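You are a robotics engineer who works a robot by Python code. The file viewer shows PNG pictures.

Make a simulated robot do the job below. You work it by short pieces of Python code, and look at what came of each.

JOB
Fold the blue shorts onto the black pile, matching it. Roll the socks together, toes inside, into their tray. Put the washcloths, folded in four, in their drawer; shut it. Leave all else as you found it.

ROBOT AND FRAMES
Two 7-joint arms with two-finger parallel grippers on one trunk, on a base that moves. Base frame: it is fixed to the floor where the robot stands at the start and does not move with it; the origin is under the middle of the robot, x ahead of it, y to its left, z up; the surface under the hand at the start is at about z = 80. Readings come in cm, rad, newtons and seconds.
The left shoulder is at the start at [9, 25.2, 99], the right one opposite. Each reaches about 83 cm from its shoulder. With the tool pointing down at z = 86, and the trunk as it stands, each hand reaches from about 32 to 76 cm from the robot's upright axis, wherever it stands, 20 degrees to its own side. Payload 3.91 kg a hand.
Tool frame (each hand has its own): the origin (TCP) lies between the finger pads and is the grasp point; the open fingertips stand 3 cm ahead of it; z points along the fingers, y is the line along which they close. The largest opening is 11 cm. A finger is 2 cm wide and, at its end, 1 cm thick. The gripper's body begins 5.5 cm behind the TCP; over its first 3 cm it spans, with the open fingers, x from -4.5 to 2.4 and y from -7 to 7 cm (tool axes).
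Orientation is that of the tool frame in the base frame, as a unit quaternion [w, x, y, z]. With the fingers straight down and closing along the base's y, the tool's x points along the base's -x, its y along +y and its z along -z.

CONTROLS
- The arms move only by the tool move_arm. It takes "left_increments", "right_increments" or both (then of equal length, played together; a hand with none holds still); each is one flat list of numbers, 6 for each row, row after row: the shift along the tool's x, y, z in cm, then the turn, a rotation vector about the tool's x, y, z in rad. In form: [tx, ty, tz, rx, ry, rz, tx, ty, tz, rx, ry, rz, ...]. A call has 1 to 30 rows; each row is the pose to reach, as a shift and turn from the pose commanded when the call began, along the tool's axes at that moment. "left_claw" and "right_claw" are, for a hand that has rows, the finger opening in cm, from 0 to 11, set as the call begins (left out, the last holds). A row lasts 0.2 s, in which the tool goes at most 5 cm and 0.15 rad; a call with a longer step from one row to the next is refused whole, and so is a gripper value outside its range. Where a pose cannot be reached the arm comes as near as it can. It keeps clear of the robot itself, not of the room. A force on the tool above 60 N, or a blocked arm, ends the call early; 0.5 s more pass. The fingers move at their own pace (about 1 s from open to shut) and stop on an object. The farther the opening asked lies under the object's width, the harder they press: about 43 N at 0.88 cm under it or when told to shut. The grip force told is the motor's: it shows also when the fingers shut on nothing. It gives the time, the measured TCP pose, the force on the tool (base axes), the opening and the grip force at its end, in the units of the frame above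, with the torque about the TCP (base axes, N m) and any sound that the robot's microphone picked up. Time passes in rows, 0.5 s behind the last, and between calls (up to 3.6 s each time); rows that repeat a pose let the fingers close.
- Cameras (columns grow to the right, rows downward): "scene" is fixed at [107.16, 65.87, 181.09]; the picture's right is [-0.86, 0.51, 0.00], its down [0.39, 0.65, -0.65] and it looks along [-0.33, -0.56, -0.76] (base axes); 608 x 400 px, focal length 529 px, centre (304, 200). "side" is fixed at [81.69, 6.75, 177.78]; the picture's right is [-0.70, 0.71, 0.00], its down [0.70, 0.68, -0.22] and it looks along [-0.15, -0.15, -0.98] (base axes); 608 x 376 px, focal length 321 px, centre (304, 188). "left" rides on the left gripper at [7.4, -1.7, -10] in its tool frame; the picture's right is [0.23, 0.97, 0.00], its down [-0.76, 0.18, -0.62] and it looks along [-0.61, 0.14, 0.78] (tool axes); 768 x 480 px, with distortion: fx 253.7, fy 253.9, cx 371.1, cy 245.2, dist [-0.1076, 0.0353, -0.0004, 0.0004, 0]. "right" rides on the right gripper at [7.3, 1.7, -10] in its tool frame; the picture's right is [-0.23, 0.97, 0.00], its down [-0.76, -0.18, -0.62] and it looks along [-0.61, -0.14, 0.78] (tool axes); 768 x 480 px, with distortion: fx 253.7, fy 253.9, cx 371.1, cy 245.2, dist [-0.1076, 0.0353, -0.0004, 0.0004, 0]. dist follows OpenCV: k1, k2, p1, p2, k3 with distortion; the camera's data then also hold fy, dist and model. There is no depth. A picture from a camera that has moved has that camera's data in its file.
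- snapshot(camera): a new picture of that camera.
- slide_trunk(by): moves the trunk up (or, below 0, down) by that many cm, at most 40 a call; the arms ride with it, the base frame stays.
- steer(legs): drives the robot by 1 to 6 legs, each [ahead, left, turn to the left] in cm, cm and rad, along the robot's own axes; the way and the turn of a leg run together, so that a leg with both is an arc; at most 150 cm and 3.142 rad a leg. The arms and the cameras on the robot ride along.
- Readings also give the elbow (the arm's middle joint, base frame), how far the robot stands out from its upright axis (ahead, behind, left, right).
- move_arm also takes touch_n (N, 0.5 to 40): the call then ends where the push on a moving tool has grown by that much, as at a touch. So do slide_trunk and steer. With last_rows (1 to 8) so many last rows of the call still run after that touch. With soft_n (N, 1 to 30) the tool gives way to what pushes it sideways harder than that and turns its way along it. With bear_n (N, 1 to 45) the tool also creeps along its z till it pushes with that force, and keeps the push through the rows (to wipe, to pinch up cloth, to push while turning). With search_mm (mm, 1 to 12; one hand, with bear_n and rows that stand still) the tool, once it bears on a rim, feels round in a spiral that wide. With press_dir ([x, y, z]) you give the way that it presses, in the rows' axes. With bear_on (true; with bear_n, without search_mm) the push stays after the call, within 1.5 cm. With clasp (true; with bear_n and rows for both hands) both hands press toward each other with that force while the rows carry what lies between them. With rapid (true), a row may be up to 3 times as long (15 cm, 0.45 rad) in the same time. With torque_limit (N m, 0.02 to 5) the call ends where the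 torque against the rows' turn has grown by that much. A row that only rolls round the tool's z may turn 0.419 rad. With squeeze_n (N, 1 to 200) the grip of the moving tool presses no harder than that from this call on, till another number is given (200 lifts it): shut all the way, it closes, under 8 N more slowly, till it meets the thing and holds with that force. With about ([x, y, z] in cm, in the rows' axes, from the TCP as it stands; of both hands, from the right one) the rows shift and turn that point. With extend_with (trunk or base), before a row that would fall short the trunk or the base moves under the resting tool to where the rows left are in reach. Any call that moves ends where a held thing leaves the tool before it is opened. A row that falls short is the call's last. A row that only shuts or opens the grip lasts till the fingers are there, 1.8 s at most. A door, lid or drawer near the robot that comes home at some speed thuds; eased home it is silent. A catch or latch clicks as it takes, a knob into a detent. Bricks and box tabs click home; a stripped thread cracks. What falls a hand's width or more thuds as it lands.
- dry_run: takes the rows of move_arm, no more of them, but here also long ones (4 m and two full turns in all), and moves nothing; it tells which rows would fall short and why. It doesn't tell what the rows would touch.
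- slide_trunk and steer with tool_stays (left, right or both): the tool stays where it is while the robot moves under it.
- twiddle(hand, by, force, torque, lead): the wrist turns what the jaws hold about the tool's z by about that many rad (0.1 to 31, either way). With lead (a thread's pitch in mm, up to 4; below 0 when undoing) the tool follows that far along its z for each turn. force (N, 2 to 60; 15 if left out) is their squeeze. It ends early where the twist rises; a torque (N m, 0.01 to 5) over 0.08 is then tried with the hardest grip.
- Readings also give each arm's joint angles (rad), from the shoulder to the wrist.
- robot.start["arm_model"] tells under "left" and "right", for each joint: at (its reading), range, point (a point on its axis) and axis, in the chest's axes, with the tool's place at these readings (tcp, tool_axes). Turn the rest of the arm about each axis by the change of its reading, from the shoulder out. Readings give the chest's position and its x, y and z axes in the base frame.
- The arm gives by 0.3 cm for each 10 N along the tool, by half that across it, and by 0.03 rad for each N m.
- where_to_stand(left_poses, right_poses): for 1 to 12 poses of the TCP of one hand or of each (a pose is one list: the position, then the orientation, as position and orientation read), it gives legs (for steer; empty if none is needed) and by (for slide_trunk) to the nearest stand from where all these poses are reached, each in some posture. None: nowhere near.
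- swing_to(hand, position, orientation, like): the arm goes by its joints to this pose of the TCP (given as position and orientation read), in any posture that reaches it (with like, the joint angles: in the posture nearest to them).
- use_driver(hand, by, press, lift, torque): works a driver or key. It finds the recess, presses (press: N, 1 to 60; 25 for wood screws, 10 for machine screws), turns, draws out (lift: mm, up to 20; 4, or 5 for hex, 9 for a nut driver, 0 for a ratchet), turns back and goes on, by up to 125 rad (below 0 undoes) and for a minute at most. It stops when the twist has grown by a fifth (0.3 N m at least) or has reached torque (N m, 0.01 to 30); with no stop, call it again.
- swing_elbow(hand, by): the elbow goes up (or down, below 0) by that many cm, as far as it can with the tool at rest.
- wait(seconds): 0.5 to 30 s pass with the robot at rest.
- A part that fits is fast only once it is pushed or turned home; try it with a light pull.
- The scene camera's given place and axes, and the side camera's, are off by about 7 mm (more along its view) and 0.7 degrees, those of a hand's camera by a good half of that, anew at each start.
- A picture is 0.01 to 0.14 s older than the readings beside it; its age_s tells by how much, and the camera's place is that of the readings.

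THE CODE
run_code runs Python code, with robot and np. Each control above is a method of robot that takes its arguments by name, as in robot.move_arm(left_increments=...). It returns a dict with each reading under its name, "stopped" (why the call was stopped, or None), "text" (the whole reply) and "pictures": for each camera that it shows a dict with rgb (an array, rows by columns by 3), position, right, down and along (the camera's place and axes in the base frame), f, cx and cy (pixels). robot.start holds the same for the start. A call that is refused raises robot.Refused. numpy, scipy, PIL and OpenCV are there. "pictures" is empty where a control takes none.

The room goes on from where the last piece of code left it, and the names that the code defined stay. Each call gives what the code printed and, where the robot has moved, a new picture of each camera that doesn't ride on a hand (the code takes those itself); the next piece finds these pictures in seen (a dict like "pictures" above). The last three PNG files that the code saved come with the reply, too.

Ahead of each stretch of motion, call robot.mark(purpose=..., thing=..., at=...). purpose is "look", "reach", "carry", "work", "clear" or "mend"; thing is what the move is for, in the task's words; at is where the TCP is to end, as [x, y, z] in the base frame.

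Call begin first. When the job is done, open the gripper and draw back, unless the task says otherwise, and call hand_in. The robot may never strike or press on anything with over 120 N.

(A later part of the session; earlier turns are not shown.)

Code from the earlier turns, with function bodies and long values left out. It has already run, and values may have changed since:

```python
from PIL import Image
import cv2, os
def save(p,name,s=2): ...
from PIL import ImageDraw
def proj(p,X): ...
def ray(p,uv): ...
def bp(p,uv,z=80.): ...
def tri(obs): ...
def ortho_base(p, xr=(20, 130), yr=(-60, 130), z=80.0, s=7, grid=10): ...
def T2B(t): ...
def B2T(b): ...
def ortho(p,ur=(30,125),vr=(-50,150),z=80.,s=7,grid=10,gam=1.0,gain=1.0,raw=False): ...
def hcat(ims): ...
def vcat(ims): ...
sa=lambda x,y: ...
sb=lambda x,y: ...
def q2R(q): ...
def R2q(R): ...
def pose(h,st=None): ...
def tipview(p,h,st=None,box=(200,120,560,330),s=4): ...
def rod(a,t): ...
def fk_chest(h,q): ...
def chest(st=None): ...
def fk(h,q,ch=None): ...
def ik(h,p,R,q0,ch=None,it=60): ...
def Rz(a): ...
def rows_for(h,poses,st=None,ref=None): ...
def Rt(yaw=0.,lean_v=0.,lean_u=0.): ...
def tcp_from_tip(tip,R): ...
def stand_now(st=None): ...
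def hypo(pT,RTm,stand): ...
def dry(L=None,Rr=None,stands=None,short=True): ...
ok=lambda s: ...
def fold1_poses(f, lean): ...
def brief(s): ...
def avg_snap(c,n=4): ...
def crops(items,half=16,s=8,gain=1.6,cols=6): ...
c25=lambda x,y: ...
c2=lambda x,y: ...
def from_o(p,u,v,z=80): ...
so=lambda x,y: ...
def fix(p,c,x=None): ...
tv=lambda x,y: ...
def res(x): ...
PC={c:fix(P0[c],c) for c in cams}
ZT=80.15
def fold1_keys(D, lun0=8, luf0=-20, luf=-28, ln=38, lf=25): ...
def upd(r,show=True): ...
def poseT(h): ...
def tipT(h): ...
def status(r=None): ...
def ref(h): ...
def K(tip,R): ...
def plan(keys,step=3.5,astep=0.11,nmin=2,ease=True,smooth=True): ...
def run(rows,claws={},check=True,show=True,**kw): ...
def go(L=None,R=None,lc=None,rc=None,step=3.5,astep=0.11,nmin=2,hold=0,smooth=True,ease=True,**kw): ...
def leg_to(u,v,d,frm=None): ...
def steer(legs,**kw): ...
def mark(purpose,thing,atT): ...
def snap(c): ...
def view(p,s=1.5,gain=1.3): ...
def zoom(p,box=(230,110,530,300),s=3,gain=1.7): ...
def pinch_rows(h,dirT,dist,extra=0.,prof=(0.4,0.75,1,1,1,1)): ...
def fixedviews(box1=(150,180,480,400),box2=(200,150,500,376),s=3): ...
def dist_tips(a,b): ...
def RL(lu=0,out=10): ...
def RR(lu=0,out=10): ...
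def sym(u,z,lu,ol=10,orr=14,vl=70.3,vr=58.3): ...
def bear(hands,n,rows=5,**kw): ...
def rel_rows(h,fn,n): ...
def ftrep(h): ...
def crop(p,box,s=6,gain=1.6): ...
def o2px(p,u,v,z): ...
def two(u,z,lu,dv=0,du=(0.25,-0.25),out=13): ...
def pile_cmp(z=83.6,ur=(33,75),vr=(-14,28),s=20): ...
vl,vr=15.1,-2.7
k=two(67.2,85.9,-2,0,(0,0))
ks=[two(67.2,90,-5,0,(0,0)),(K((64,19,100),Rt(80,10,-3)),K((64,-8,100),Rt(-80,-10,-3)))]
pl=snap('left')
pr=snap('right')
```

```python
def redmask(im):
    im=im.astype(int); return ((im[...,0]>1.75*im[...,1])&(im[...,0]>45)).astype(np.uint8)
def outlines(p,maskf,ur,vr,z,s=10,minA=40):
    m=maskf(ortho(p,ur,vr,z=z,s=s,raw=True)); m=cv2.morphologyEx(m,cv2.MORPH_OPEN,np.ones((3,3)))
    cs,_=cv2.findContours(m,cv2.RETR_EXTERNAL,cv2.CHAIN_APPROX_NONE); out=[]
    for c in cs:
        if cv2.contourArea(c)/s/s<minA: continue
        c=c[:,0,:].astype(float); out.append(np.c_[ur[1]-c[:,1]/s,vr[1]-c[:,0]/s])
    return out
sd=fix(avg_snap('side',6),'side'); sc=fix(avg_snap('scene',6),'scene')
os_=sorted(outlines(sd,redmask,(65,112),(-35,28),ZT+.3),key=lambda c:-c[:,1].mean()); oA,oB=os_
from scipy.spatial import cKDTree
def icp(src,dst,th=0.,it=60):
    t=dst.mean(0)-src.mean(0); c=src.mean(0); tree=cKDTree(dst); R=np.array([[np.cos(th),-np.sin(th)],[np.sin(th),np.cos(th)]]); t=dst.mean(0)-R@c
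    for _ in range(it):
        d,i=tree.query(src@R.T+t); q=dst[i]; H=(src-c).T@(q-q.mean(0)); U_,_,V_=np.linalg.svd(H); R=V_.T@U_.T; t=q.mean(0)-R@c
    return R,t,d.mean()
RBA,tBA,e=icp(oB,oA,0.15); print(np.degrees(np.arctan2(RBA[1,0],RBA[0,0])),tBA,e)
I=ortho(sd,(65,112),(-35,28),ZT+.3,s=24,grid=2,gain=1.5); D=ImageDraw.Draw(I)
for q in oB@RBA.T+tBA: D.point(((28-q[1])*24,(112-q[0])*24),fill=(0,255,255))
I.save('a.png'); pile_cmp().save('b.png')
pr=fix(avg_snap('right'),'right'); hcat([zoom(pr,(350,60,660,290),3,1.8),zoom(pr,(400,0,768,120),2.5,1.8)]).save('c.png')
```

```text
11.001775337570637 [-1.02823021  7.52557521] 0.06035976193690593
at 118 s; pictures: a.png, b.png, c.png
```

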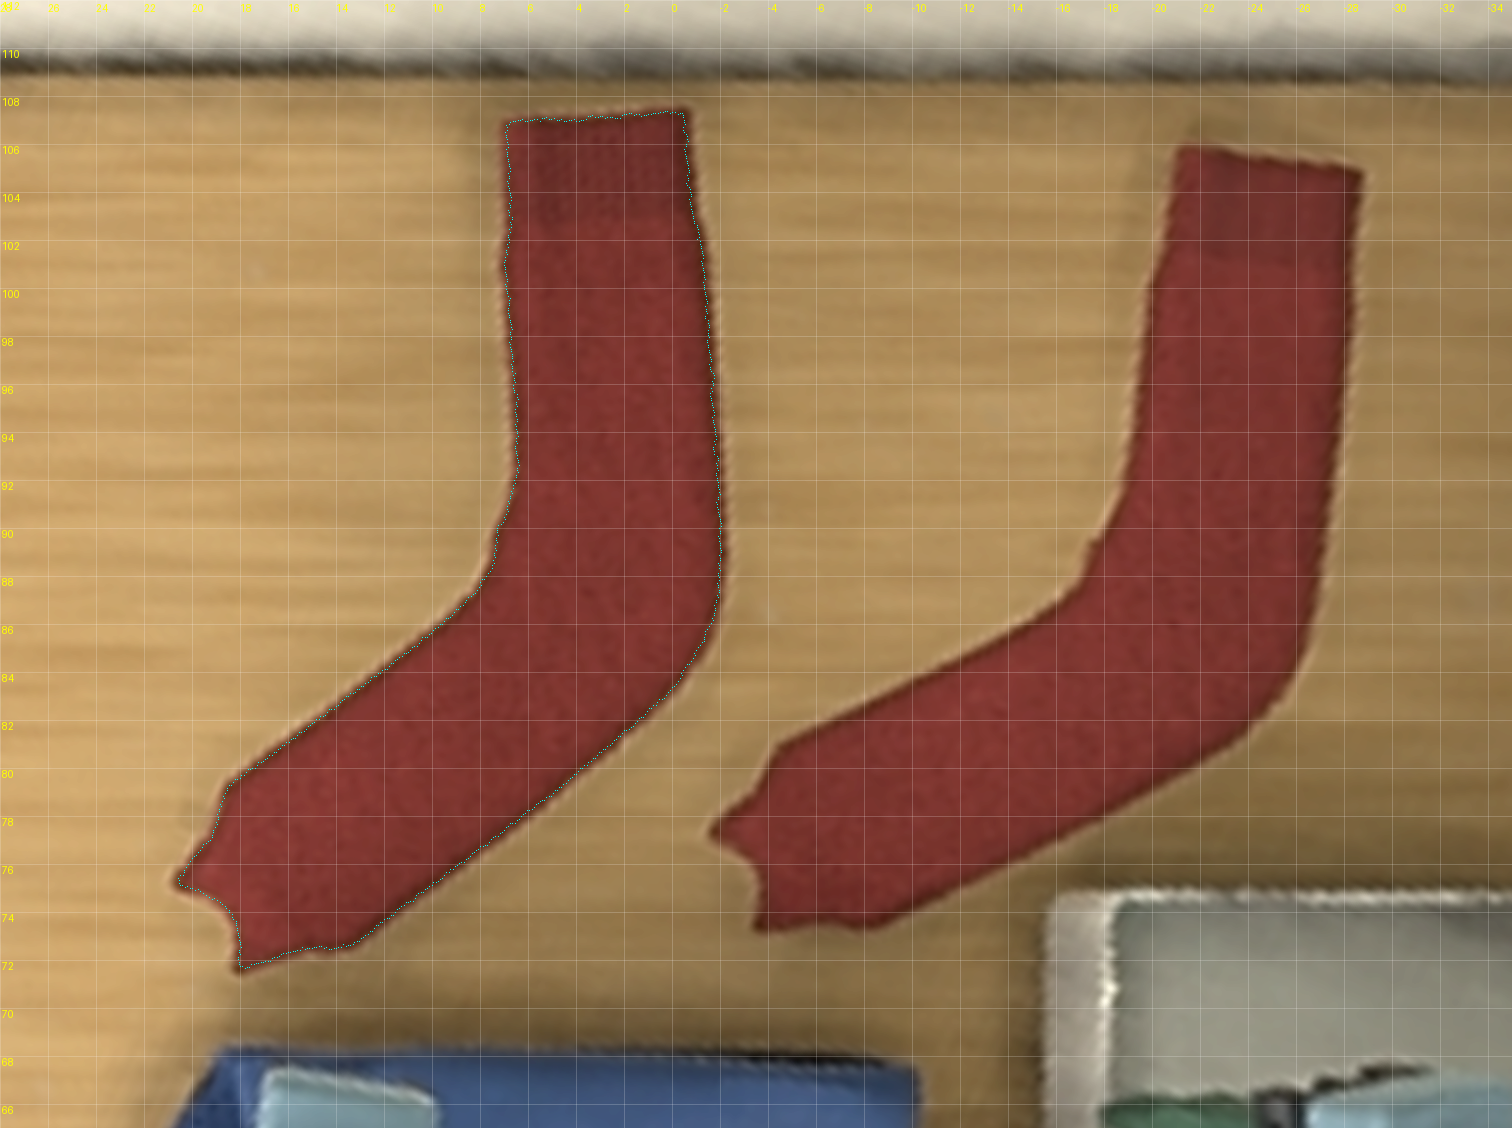

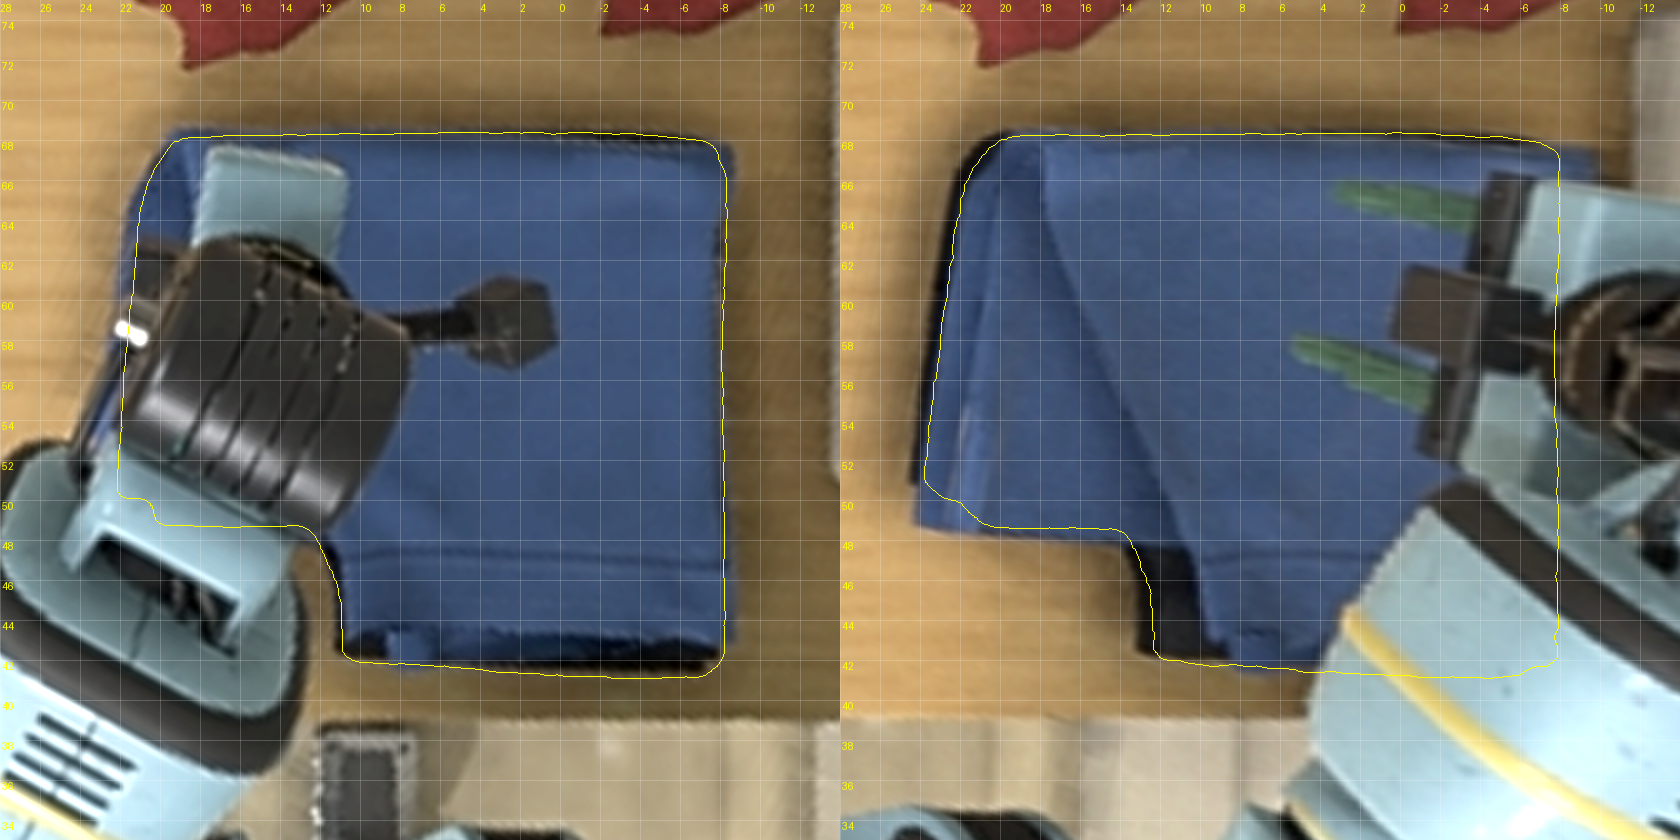

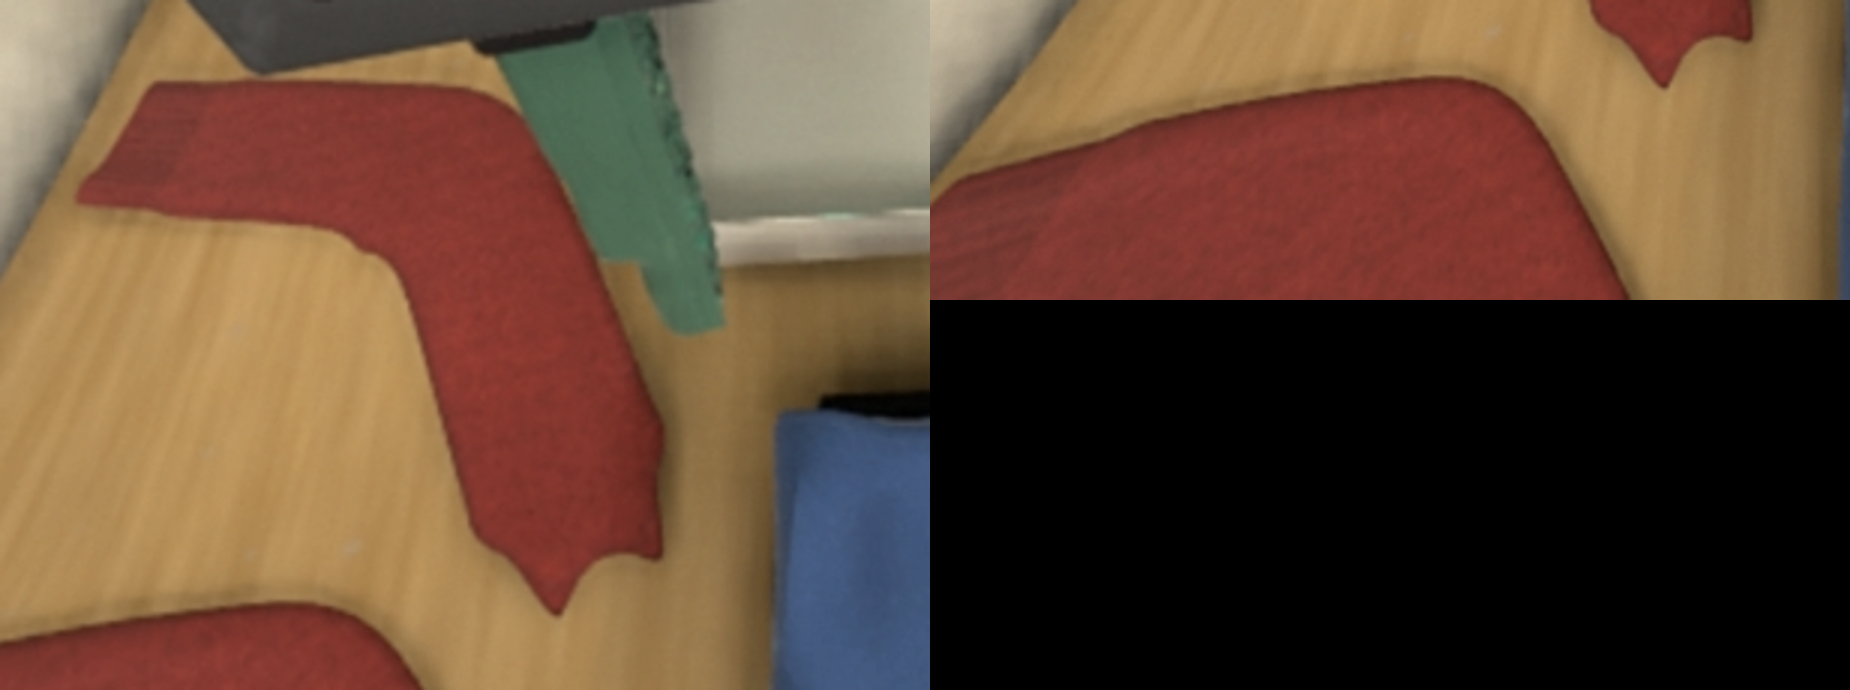

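```python
def Ry(yaw,about_x=0.,about_y=0.):
    """yaw about up; then lean: about_x = wrist toward the tool's +y side, about_y = wrist toward the tool's +x side (deg)"""
    return Rz(np.radians(yaw))@Rt(0,about_x,-about_y)
toeB=np.array([76.25,-4.6]); cufB=np.array([102.4,-24.5]); toeA=RBA@toeB+tBA; cufA=RBA@cufB+tBA; print(toeA,cufA)
def sockkeys(lean):
    L=[K((*toeB,ZT+4),Ry(25.5,3)),K((*toeB,ZT),Ry(25.5,3)),K((77,4,ZT+10),Ry(31)),K((*toeA,ZT+1),Ry(36.5)),K((*toeA,ZT+6),Ry(36.5))]
    Rr=[K((*cufB,ZT+4),Ry(-7,0,lean)),K((*cufB,ZT),Ry(-7,0,lean)),K((101.5,-10,ZT+10),Ry(0,0,lean+3)),K((*cufA,ZT+1),Ry(4,0,lean+6)),K((cufA[0]-2,cufA[1],ZT+6),Ry(4,0,lean+6))]
    return L,Rr
for lean in (20,28):
  L,Rr=sockkeys(lean)
  for u0,v0,d in [(21,0,10),(21,0,20),(21,-4,15),(19,0,28),(19,-4,28),(22,4,10),(22,4,0)]:
    print(lean,u0,v0,d,brief(dry(L=L,Rr=Rr,stands=(u0,v0,d))))
```

```text
[74.69825297 17.56162249] [104.16535348   3.01780982]
20 21 0 10 left  row 1 (row 1: the arm would meet the robot's body; short by 0.9 cm and 0.035 rad | right row 4 (row 4: the arm is stretched; short by 2.5 cm and 0.017 rad
20 21 0 20 left  row 1, 2, 3, 4 (row 1: the arm would meet the robot's body; short by 12.2 cm and 0.332 rad
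20 21 -4 15 left  row 1 (row 1: the arm would meet the robot's body; short by 1.9 cm and 0.052 rad | right row 4 (row 4: the arm is stretched; short by 0.6 cm and 0.0 rad
20 19 0 28 left  row 1, 2, 3, 4, 5 (row 1: the arm would meet the robot's body; short by 21.6 cm and 0.559 rad
20 19 -4 28 left  row 1, 2, 3, 4 (row 1: the arm would meet the robot's body; short by 18.0 cm and 0.489 rad
20 22 4 10 left  row 1, 2, 3 (row 1: the arm would meet the robot's body; short by 5.5 cm and 0.14 rad
20 22 4 0 right row 4, 5 (row 4: the arm is stretched; short by 11.4 cm and 0.07 rad
28 21 0 10 left  row 1 (row 1: the arm would meet the robot's body; short by 0.9 cm and 0.035 rad
28 21 0 20 left  row 1, 2, 3, 4 (row 1: the arm would meet the robot's body; short by 12.2 cm and 0.332 rad
28 21 -4 15 left  row 1 (row 1: the arm would meet the robot's body; short by 1.9 cm and 0.052 rad
28 19 0 28 left  row 1, 2, 3, 4, 5 (row 1: the arm would meet the robot's body; short by 21.6 cm and 0.559 rad
28 19 -4 28 left  row 1, 2, 3, 4 (row 1: the arm would meet the robot's body; short by 18.0 cm and 0.489 rad
28 22 4 10 left  row 1, 2, 3 (row 1: the arm would meet the robot's body; short by 5.5 cm and 0.14 rad
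28 22 4 0 right row 4 (row 4: the arm is stretched; short by 2.0 cm and 0.017 rad
at 118 s; pictures: scene, side
```

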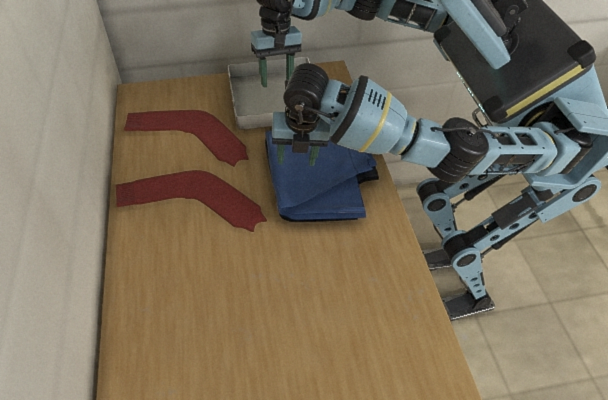

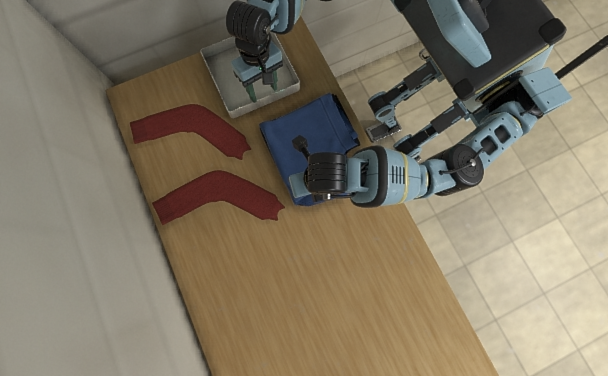

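```python
for p,uvs in ((PC['scene'],[c25(250,10),c25(303,208)]),(PC['side'],[(15,5),(105,82)])):
    c=B2T(p['position']); d=B2T(ray(p,uvs)); print(c.round(1),[(c+dd*(109.8-c[0])/dd[0]).round(1) for dd in d])
print(B2T(bp(fix(seen['side'],'side'),[(350,71),(420,40)],0)))
L,Rr=sockkeys(26)
for u0,v0,d in [(21,-2,6),(21,-2,8),(21,-4,10),(21,0,6),(22,0,4),(22,-2,5),(20,-3,9)]:
    print(u0,v0,d,brief(dry(L=L,Rr=Rr,stands=(u0,v0,d))))
```

```text
[ 77.9  97.9 179.9] [array([109.8, -60.4,  97.7]), array([109.8, -55.2,  72.4])]
[ 73.6  34.6 177.5] [array([109.8, -49.4, 111.1]), array([109.8, -51.3,  73.8])]
[[ -2.71421951 -54.86941431   0.        ]
 [-52.99336163 -55.19000236   0.        ]]
21 -2 6 right row 4, 5 (row 4: the arm is stretched; short by 4.4 cm and 0.017 rad
21 -2 8 right row 4 (row 4: the arm is stretched; short by 1.8 cm and 0.017 rad
21 -4 10 right row 4 (row 4: the arm is stretched; short by 1.7 cm and 0.017 rad
21 0 6 right row 4 (row 4: the arm is stretched; short by 2.1 cm and 0.017 rad
22 0 4 right row 4 (row 4: the arm would meet the robot's body; short by 2.5 cm and 0.017 rad
22 -2 5 right row 4, 5 (row 4: the arm would meet the robot's body; short by 3.4 cm and 0.017 rad
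20 -3 9 right row 4, 5 (row 4: the arm is stretched; short by 4.1 cm and 0.017 rad
at 118 s; pictures: scene, side
```

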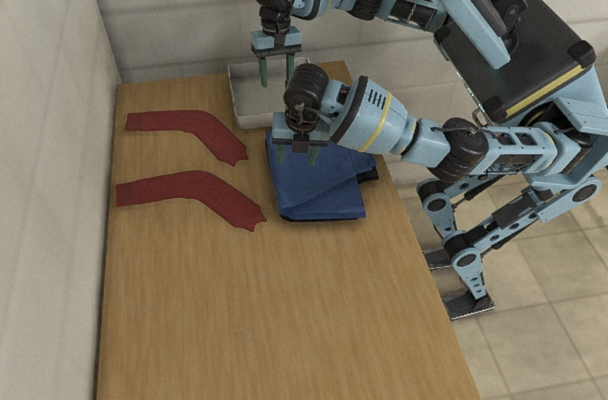

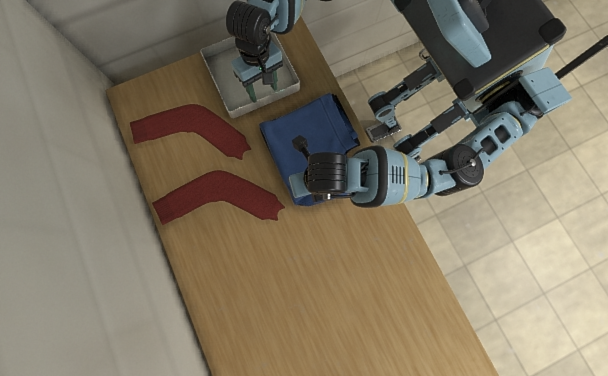

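```python
cufB=np.array([101.4,-24.4]); cufA=RBA@cufB+tBA
def sockkeys(lean):
    L=[K((*toeB,ZT+4),Ry(25.5,3)),K((*toeB,ZT),Ry(25.5,3)),K((77,4,ZT+10),Ry(31)),K((*toeA,ZT+1),Ry(36.5)),K((*toeA,ZT+6),Ry(36.5))]
    Rr=[K((*cufB,ZT+4),Ry(-7,0,lean)),K((*cufB,ZT),Ry(-7,0,lean)),K((101,-10,ZT+10),Ry(0,-5,lean+3)),K((*cufA,ZT+1),Ry(4,-12,lean+8)),K((cufA[0]-2,cufA[1],ZT+6),Ry(4,-12,lean+8))]
    return L,Rr
L,Rr=sockkeys(24)
for st_ in [(21.5,-1,7),(20.5,-1,7),(21.5,0.5,7),(21.5,-2.5,7),(21.5,-1,8.5),(21.5,-1,5.5)]: print(st_,brief(dry(L=L,Rr=Rr,stands=st_)))
```

```text
(21.5, -1, 7) ok
(20.5, -1, 7) ok
(21.5, 0.5, 7) ok
(21.5, -2.5, 7) ok
(21.5, -1, 8.5) ok
(21.5, -1, 5.5) ok
at 118 s; pictures: scene, side
```

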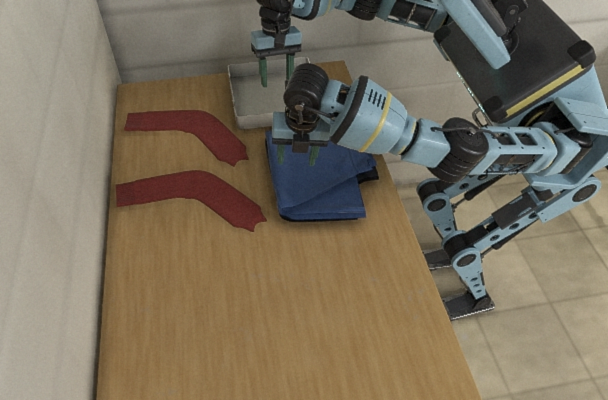

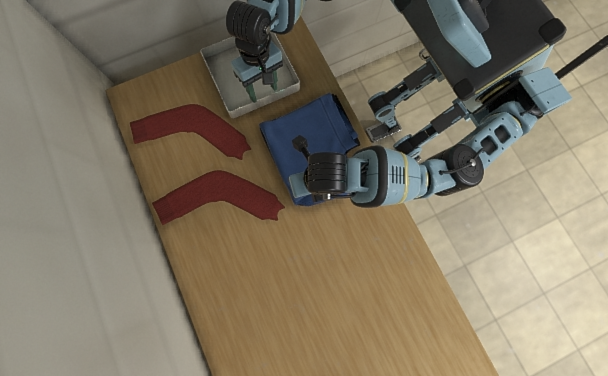

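```python
mark('reach','socks',(*cufB,ZT+7))
r=steer([leg_to(21.5,-1,7)])
if not r['stopped']:
    RtB=Ry(25.5,3); RcB=Ry(-7,0,24)
    r=go(L=[K((82,10,ZT+14),Ry(50,0,0)),K((toeB[0]-.3,toeB[1]+.8,ZT+4.5),RtB)],R=[K((95,-17,ZT+14),Ry(-35,0,10)),K((cufB[0]-2,cufB[1]+1,ZT+4.5),RcB)],lc=4.2,rc=3.5,step=3.5,astep=0.13)
    pl=snap('left'); pr=snap('right'); hcat([view(pl,1.2),view(pr,1.2)]).save('a.png')
    def with_out(I,outs,ur,vr,s,col=(0,255,255)):
        D=ImageDraw.Draw(I)
        for o in outs:
            for q in o[::2]: D.point(((vr[1]-q[1])*s,(ur[1]-q[0])*s),fill=col)
        return I
    hcat([with_out(ortho(pl,(66,96),(-16,24),ZT+.3,s=22,grid=2,gain=1.7),[oA,oB],(66,96),(-16,24),22),with_out(ortho(pr,(82,112),(-34,6),ZT+.3,s=22,grid=2,gain=1.7),[oA,oB],(82,112),(-34,6),22)]).save('b.png')
```

```text
t 120.9 stopped: None stand [21.  -1.2  7.4] chest z 100.3
  left tip [ 86.5   25.13 100.02] zdir [ 0.07 -0.17 -0.98] open 5.53 grip 0.3 F [-0.2 -0.2 -0.1] q [ 2.54  0.28 -1.46  0.7   1.77 -1.82  1.87]
  right tip [ 89.19  -1.72 100.04] zdir [ 0.03  0.18 -0.98] open 5.47 grip 0.0 F [-0.1  0.5 -0.4] q [ 2.56  0.13 -1.5   0.67 -1.32  1.77 -1.1 ]
t 123.9 stopped: None stand [21.1 -1.2  7.4] chest z 100.44
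  left tip [75.94 -3.78 84.56] zdir [ 0.02 -0.05 -1.  ] open 4.32 grip 0.1 F [0.1 0.  0. ] q [ 2.32 -0.07 -1.5   1.2   1.66 -1.62  1.6 ]
  right tip [ 99.33 -23.47  84.63] zdir [ 0.4  -0.05 -0.91] open 3.49 grip 0.0 F [ 0.1  0.5 -0.5] q [ 2.36  0.62 -1.68  1.13 -1.74  1.3  -2.35]
  * left joints allow a turn about the tool's z of [4.538, -1.396]
  * right joints allow a turn about the tool's z of [5.411, -0.524]
at 124 s; pictures: scene, side, a.png, b.png
```

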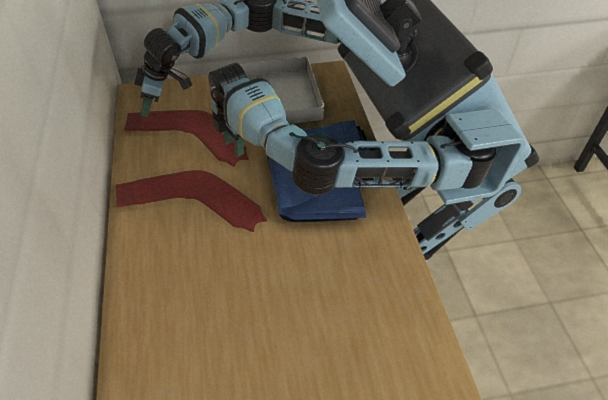

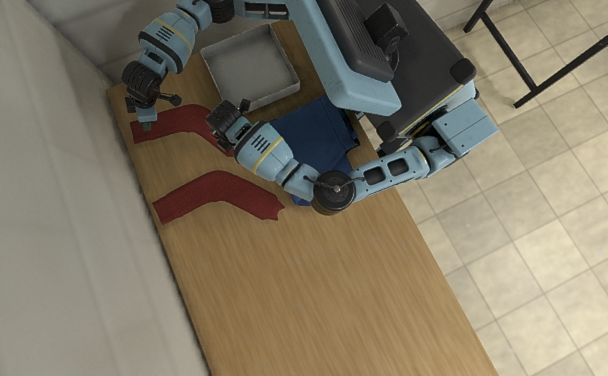

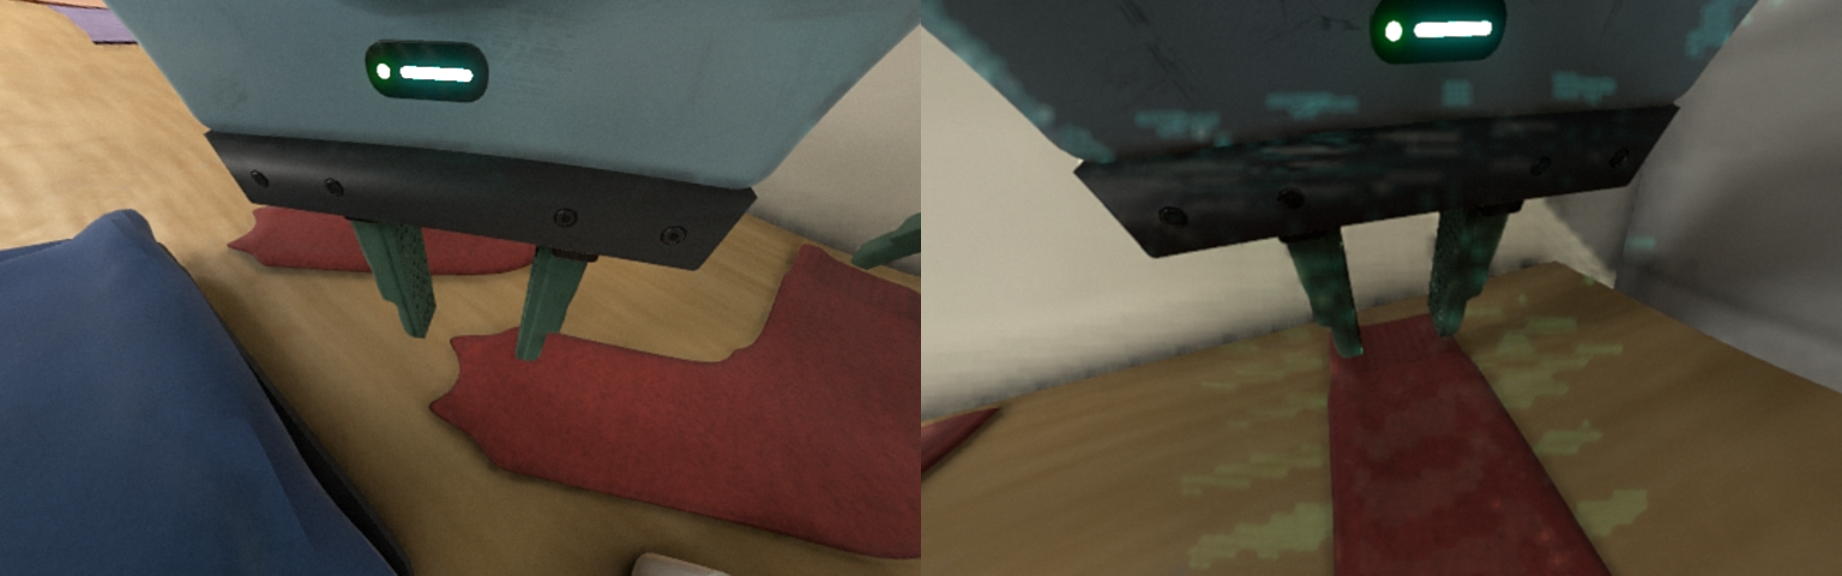

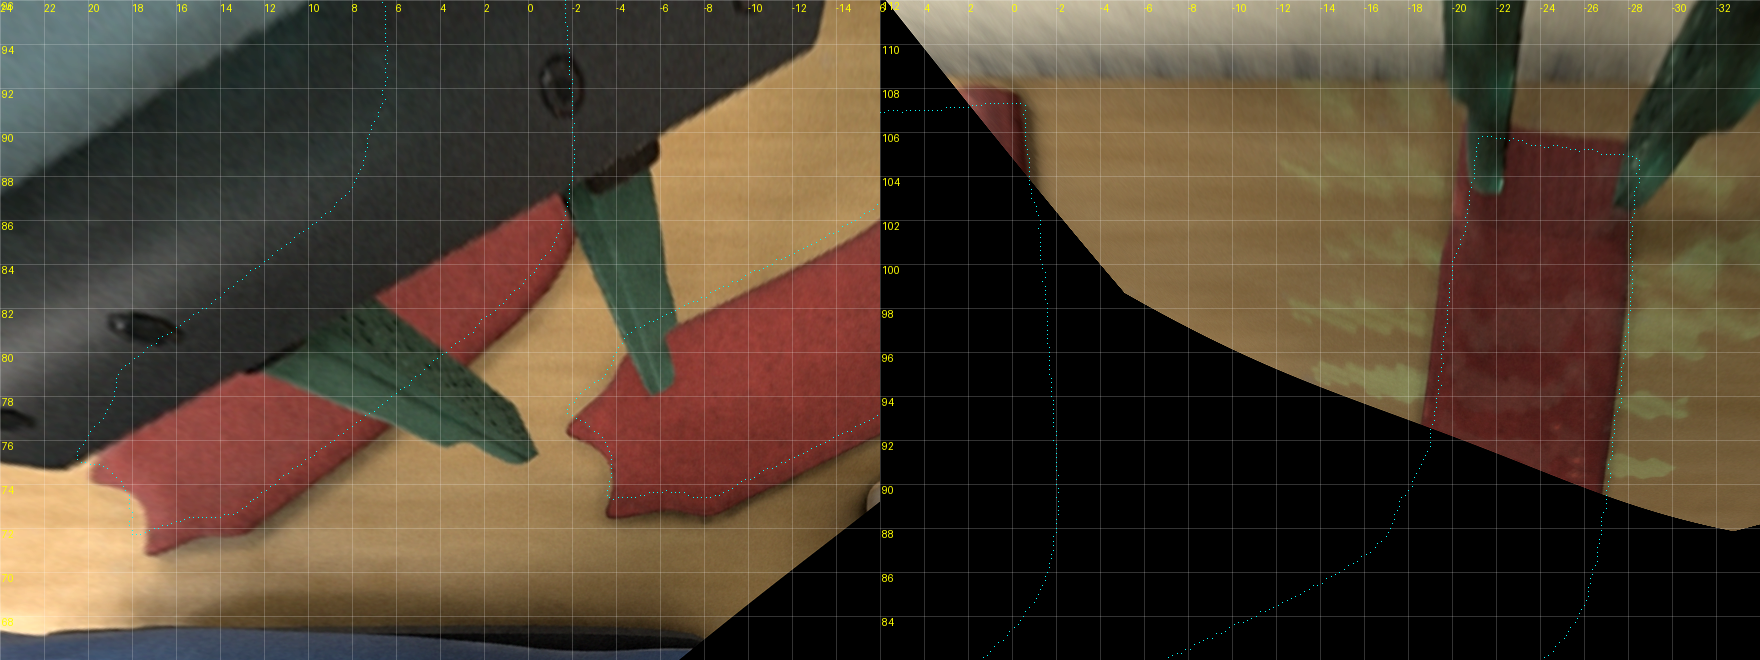

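```python
fB=np.array([0.43,-0.903,0])
mark('reach','socks',(101.6,-24.1,ZT+3.6))
r=go(L=[K((75.3,-4.95,ZT+0.8),RtB)],R=[K((101.4,-24.1,ZT+1.35),RcB)],step=1.5,nmin=3,show=False)
r=bear(['left','right'],7,6); ftrep('left'); ftrep('right')
pl=snap('left'); pr=snap('right'); a=hcat([zoom(pl),zoom(pr)])
pf=tuple(np.clip(np.arange(1,15)/10,0,1))
mark('work','socks',tipT('right')+[0,0,3])
r=robot.move_arm(left_increments=pinch_rows('left',fB,1.7,0,pf),right_increments=pinch_rows('right',fB,0,0,pf),left_claw=0,right_claw=0,bear_n=7,squeeze_n=16); upd(r)
pl=snap('left'); pr=snap('right'); vcat([a,hcat([zoom(pl),zoom(pr)])]).save('a.png')
```

```text
t 126.8 stopped: None stand [21.1 -1.2  7.4] chest z 100.23
  left tip [75.27 -4.93 80.05] zdir [ 0.02 -0.05 -1.  ] open 4.32 grip 0.1 F [-0.5  0.1  7.4] q [ 2.26 -0.09 -1.56  1.22  1.63 -1.54  1.63]
  right tip [101.82 -24.19  80.78] zdir [ 0.41 -0.05 -0.91] open 3.47 grip 0.0 F [-2.2 -0.1  6.1] q [ 2.28  0.56 -1.68  0.97 -1.74  1.22 -2.44]
  * left_mean force [0.2, 0.12, 3.14]
  * right_mean force [-0.76, 0.33, 2.34]
  * left joints allow a turn about the tool's z of [4.538, -1.396]
  * right joints allow a turn about the tool's z of [5.411, -0.524]
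left tool F [ 0.4 -0.  -7.4] tool M [-0.187  0.061 -0.023] y of contact (cm) 2.54
right tool F [-0.5 -0.3 -6.5] tool M [ 0.024 -0.067  0.   ] y of contact (cm) -0.22
t 130.1 stopped: None stand [21.1 -1.2  7.4] chest z 100.22
  left tip [76.02 -6.6  80.06] zdir [ 0.03 -0.05 -1.  ] open 0.36 grip 18.2 F [ 0.9 -1.9  7.6] q [ 2.26 -0.15 -1.56  1.13  1.62 -1.54  1.6 ]
  right tip [101.87 -24.17  80.81] zdir [ 0.4  -0.05 -0.91] open 0.37 grip 13.9 F [-1.6  1.   6.5] q [ 2.28  0.55 -1.68  0.96 -1.74  1.22 -2.44]
  * left_mean force [0.44, -0.68, 7.29]
  * right_mean force [-1.29, 1.12, 7.15]
  * left joints allow a turn about the tool's z of [4.538, -1.396]
  * right joints allow a turn about the tool's z of [5.411, -0.524]
at 130 s; pictures: scene, side, a.png
```

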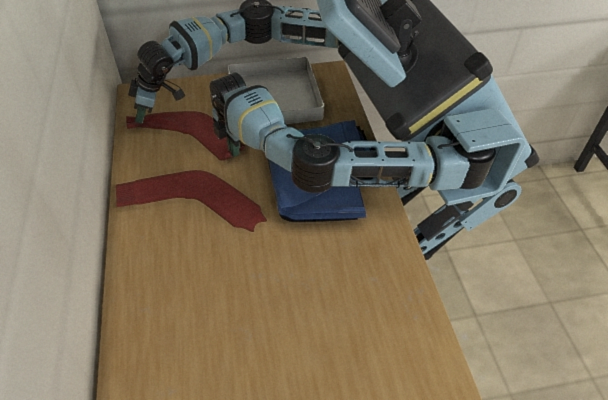

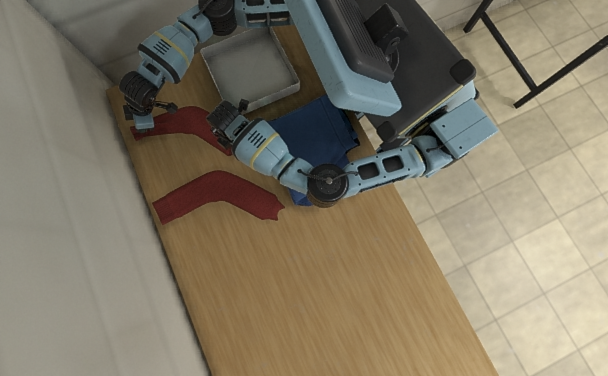

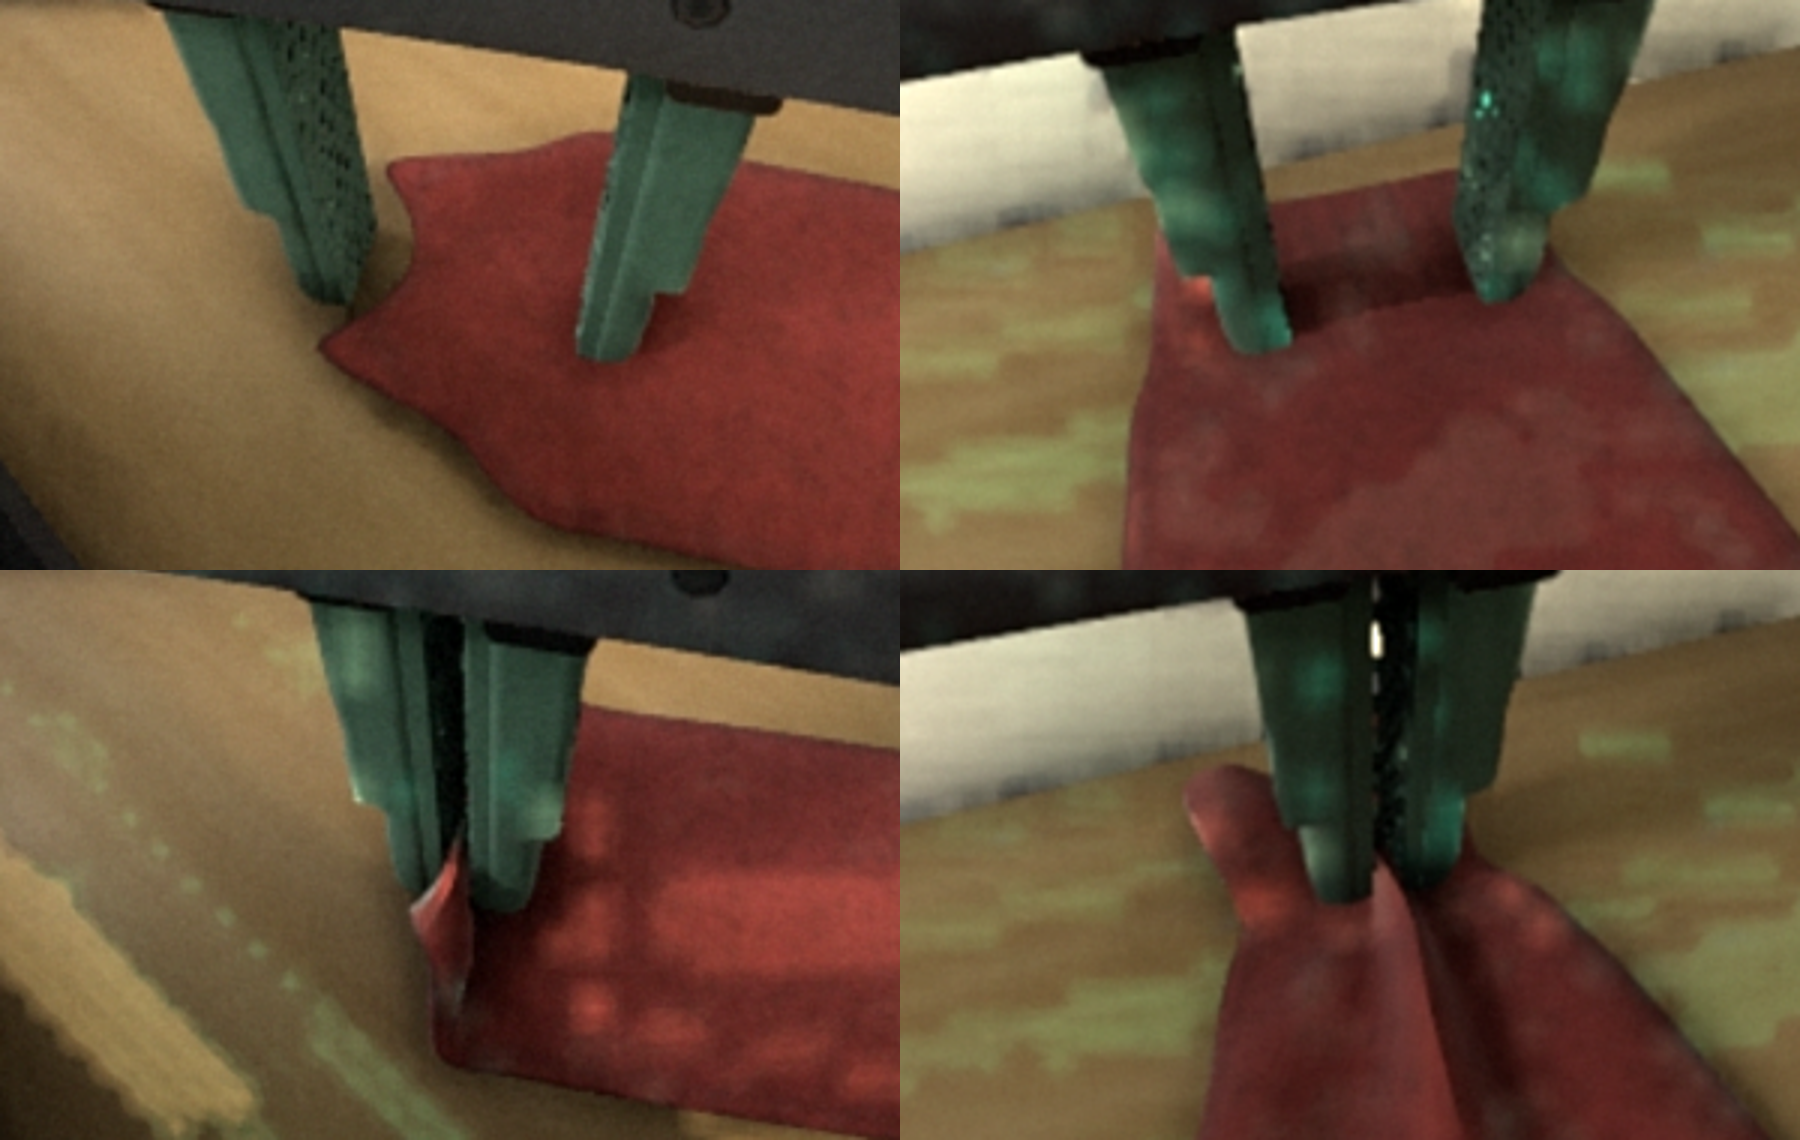

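```python
gl=tipT('left')[:2]; gr=tipT('right')[:2]
tl=RBA@(gl-[-0.85,0.05])+tBA+[-0.85,-0.15]; tr=RBA@(gr-[0.2,0.3])+tBA+[0.1,0.2]
print(tl,tr,np.linalg.norm(gl-gr),np.linalg.norm(tl-tr))
def mix(a,b,f): return a+(b-a)*f
fs=[(0.06,5,0.1),(0.35,10.5,0.4),(0.62,10,0.7),(0.87,4.5,0.93),(1,1.1,1)]
Lk=[K((*mix(gl,tl,f),ZT+h-0.1),Ry(25.5+11*g,3*(1-g))) for f,h,g in fs]
Rk=[K((*(mix(gr,tr,f)+[-0.3*np.sin(np.pi*f),0]),ZT+h+0.6),Ry(-7+11*g,-10*g,24+8*g)) for f,h,g in fs]
mark('carry','socks',(*tr,ZT+4))
r=go(L=Lk,R=Rk,step=2.4)
pl=snap('left'); pr=snap('right'); hcat([view(pl,1.2),view(pr,1.2)]).save('a.png')
sc=fix(avg_snap('scene'),'scene'); sd=fix(avg_snap('side'),'side')
hcat([with_out(ortho(p,(66,112),(-12,28),ZT+.5,s=20,grid=2,gain=1.5),[oA],(66,112),(-12,28),20) for p in (sd,sc)]).save('b.png')
```

```text
[74.84869037 15.52212023] [103.53805994   3.1097257 ] 31.251766511417745 31.259358024832537
t 134.3 stopped: None stand [21.1 -1.2  7.4] chest z 100.38
  left tip [74.88 15.57 80.94] zdir [ 0.    0.01 -1.  ] open 0.34 grip 17.8 F [ 0.3 -0.1  0.3] q [ 2.26  0.44 -1.54  1.6   1.62 -1.63  1.67]
  right tip [103.55   3.    81.42] zdir [ 0.52  0.19 -0.83] open 0.36 grip 13.0 F [-0.6 -0.1  2.6] q [ 2.22 -0.   -1.6   0.54 -1.75  1.02 -2.43]
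  * left joints allow a turn about the tool's z of [4.538, -1.222]
  * right joints allow a turn about the tool's z of [5.411, -0.524]
at 134 s; pictures: scene, side, a.png, b.png
```

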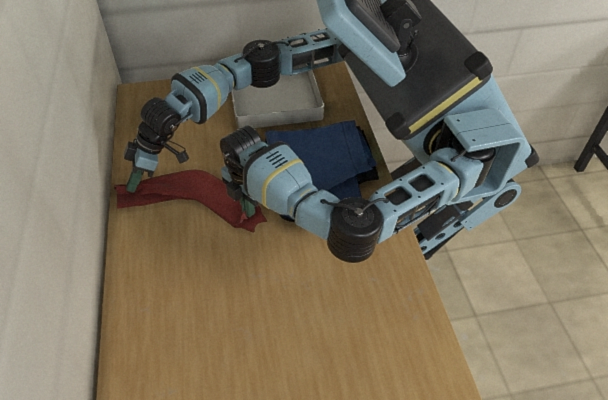

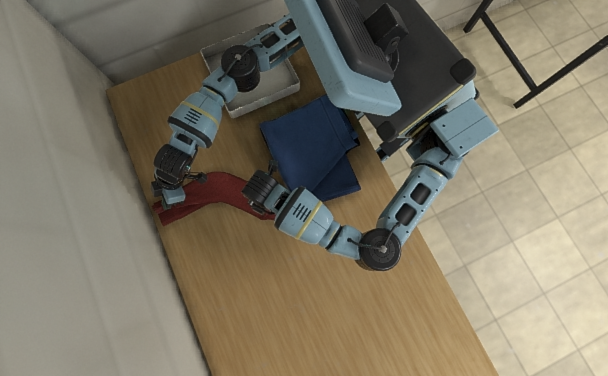

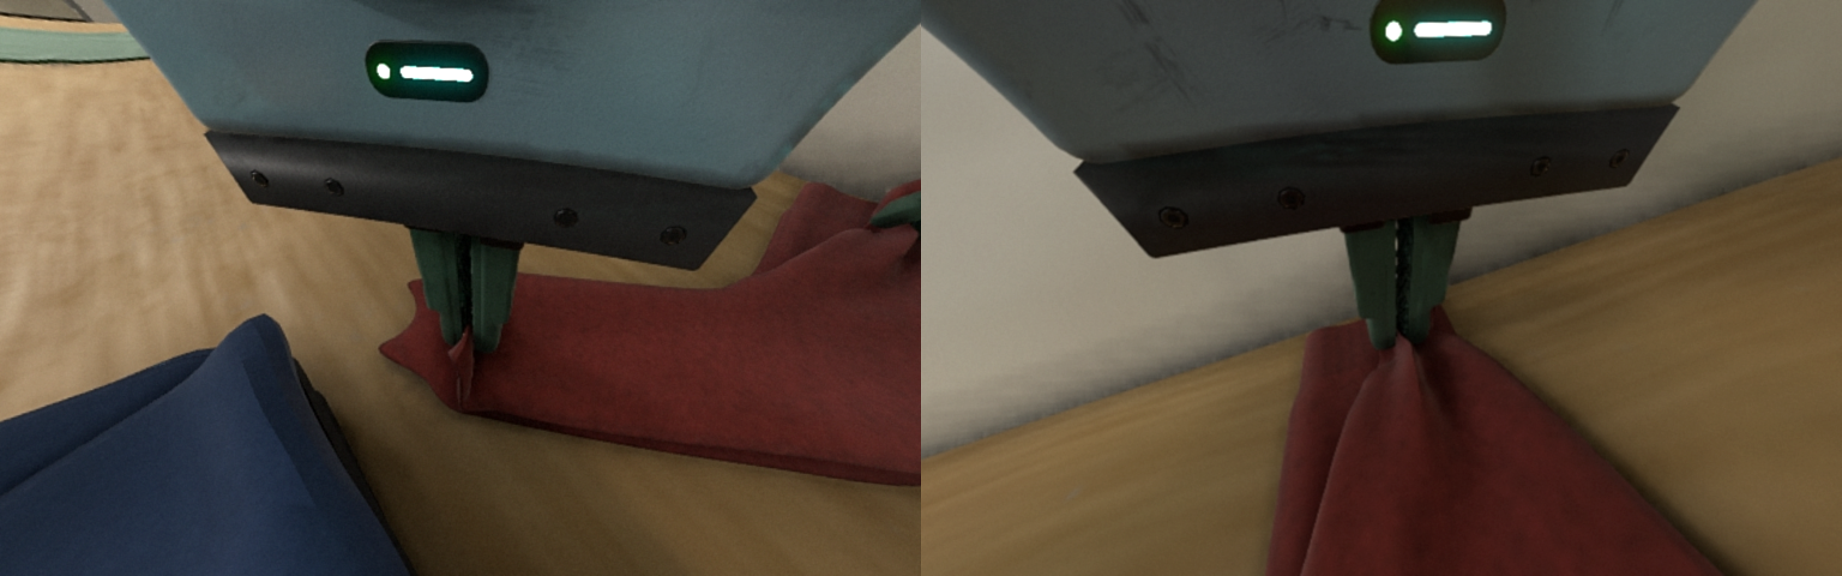

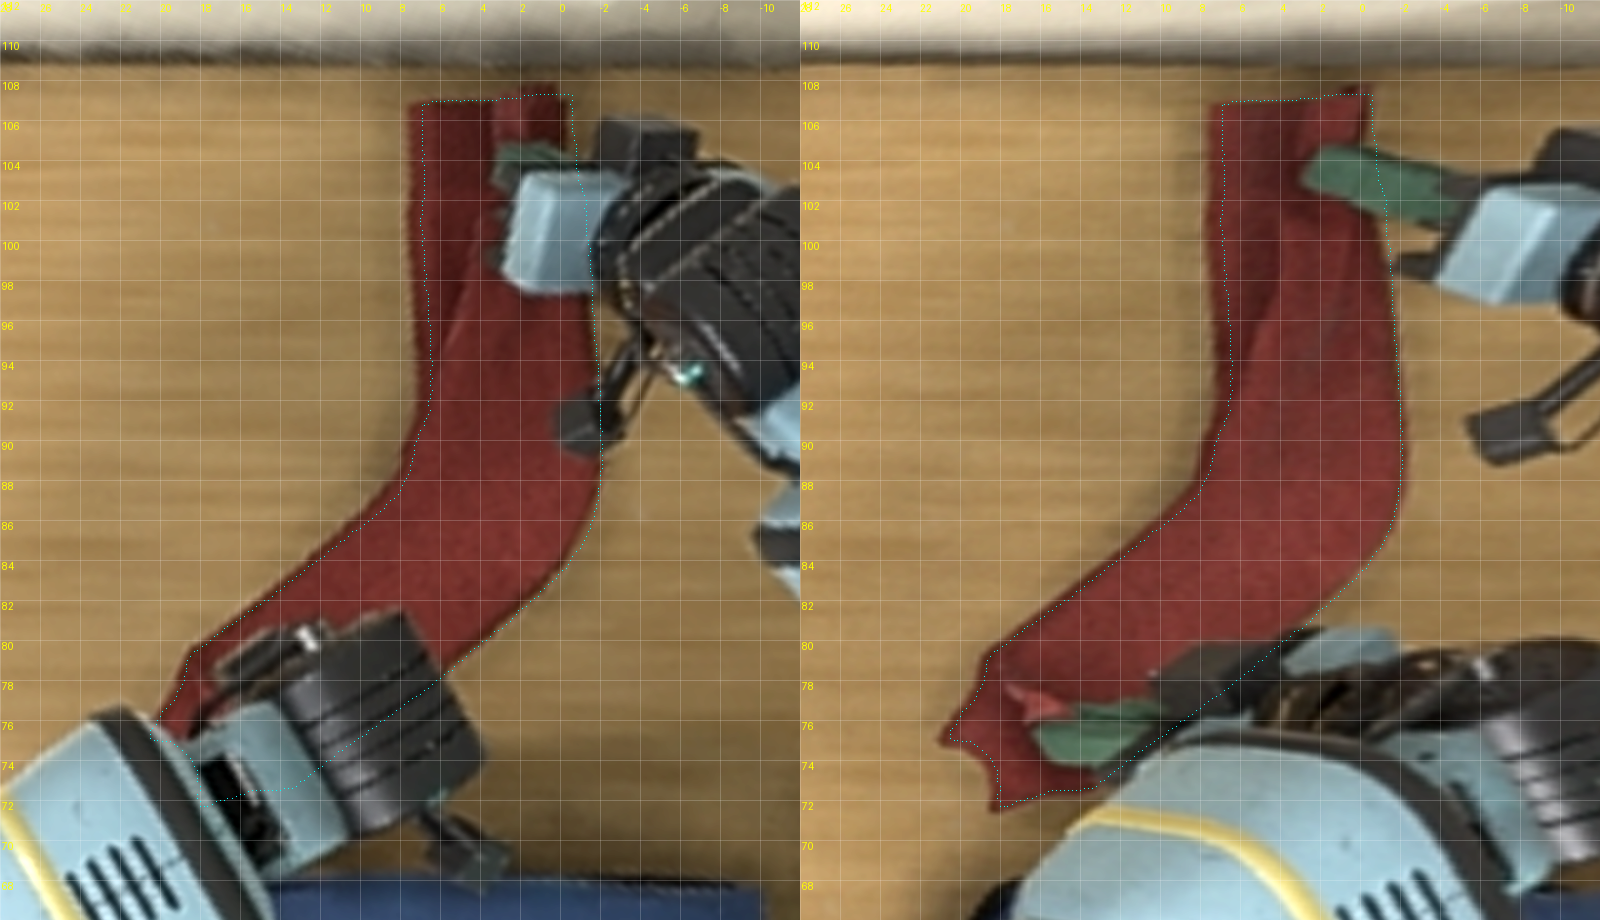

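```python
mark('clear','socks',(95,4,ZT+12))
tL=tipT('left'); tR=tipT('right'); RL_=poseT('left')[1]; RR_=poseT('right')[1]
fA=np.array([*(RBA@fB[:2]),0]); print(fA)
r=go(L=[K(tL+[0,0,.4]-1.2*fA,RL_)],R=[K(tR+[0,0,.55],RR_)],lc=4.2,rc=4.0,nmin=2,hold=1,show=False)
r=go(L=[K(tL+[0,0,5]-1.5*fA,RL_),K((74,30,ZT+22),Ry(50,0,0))],R=[K(tR+[-2.5,-0.6,5],RR_),K((84,8,ZT+14),Ry(24,0,10))],step=3.5)
pl=snap('left'); pr=snap('right'); hcat([view(pl,1.2),view(pr,1.2)]).save('a.png')
sc=fix(avg_snap('scene'),'scene'); sd=fix(avg_snap('side'),'side')
hcat([with_out(ortho(p,(66,112),(-12,28),ZT+.5,s=15,grid=2,gain=1.5),[oA],(66,112),(-12,28),15) for p in (sd,sc,pr)]).save('b.png')
```

```text
[ 0.59442513 -0.80434306  0.        ]
t 137.7 stopped: None stand [21.1 -1.2  7.4] chest z 100.4
  left tip [ 74.21  29.98 102.17] zdir [-0.    0.01 -1.  ] open 4.23 grip 0.0 F [-0.   0.1  0.1] q [ 2.63  0.62 -1.48  1.36  1.85 -1.98  1.56]
  right tip [84.02  8.12 94.02] zdir [ 0.16  0.07 -0.98] open 3.96 grip 0.1 F [ 0.   0.2 -0.5] q [ 2.49  0.04 -1.51  1.01 -1.48  1.65 -2.45]
  * left joints allow a turn about the tool's z of [4.538, -1.396]
  * right joints allow a turn about the tool's z of [5.411, -0.524]
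at 138 s; pictures: scene, side, a.png, b.png
```

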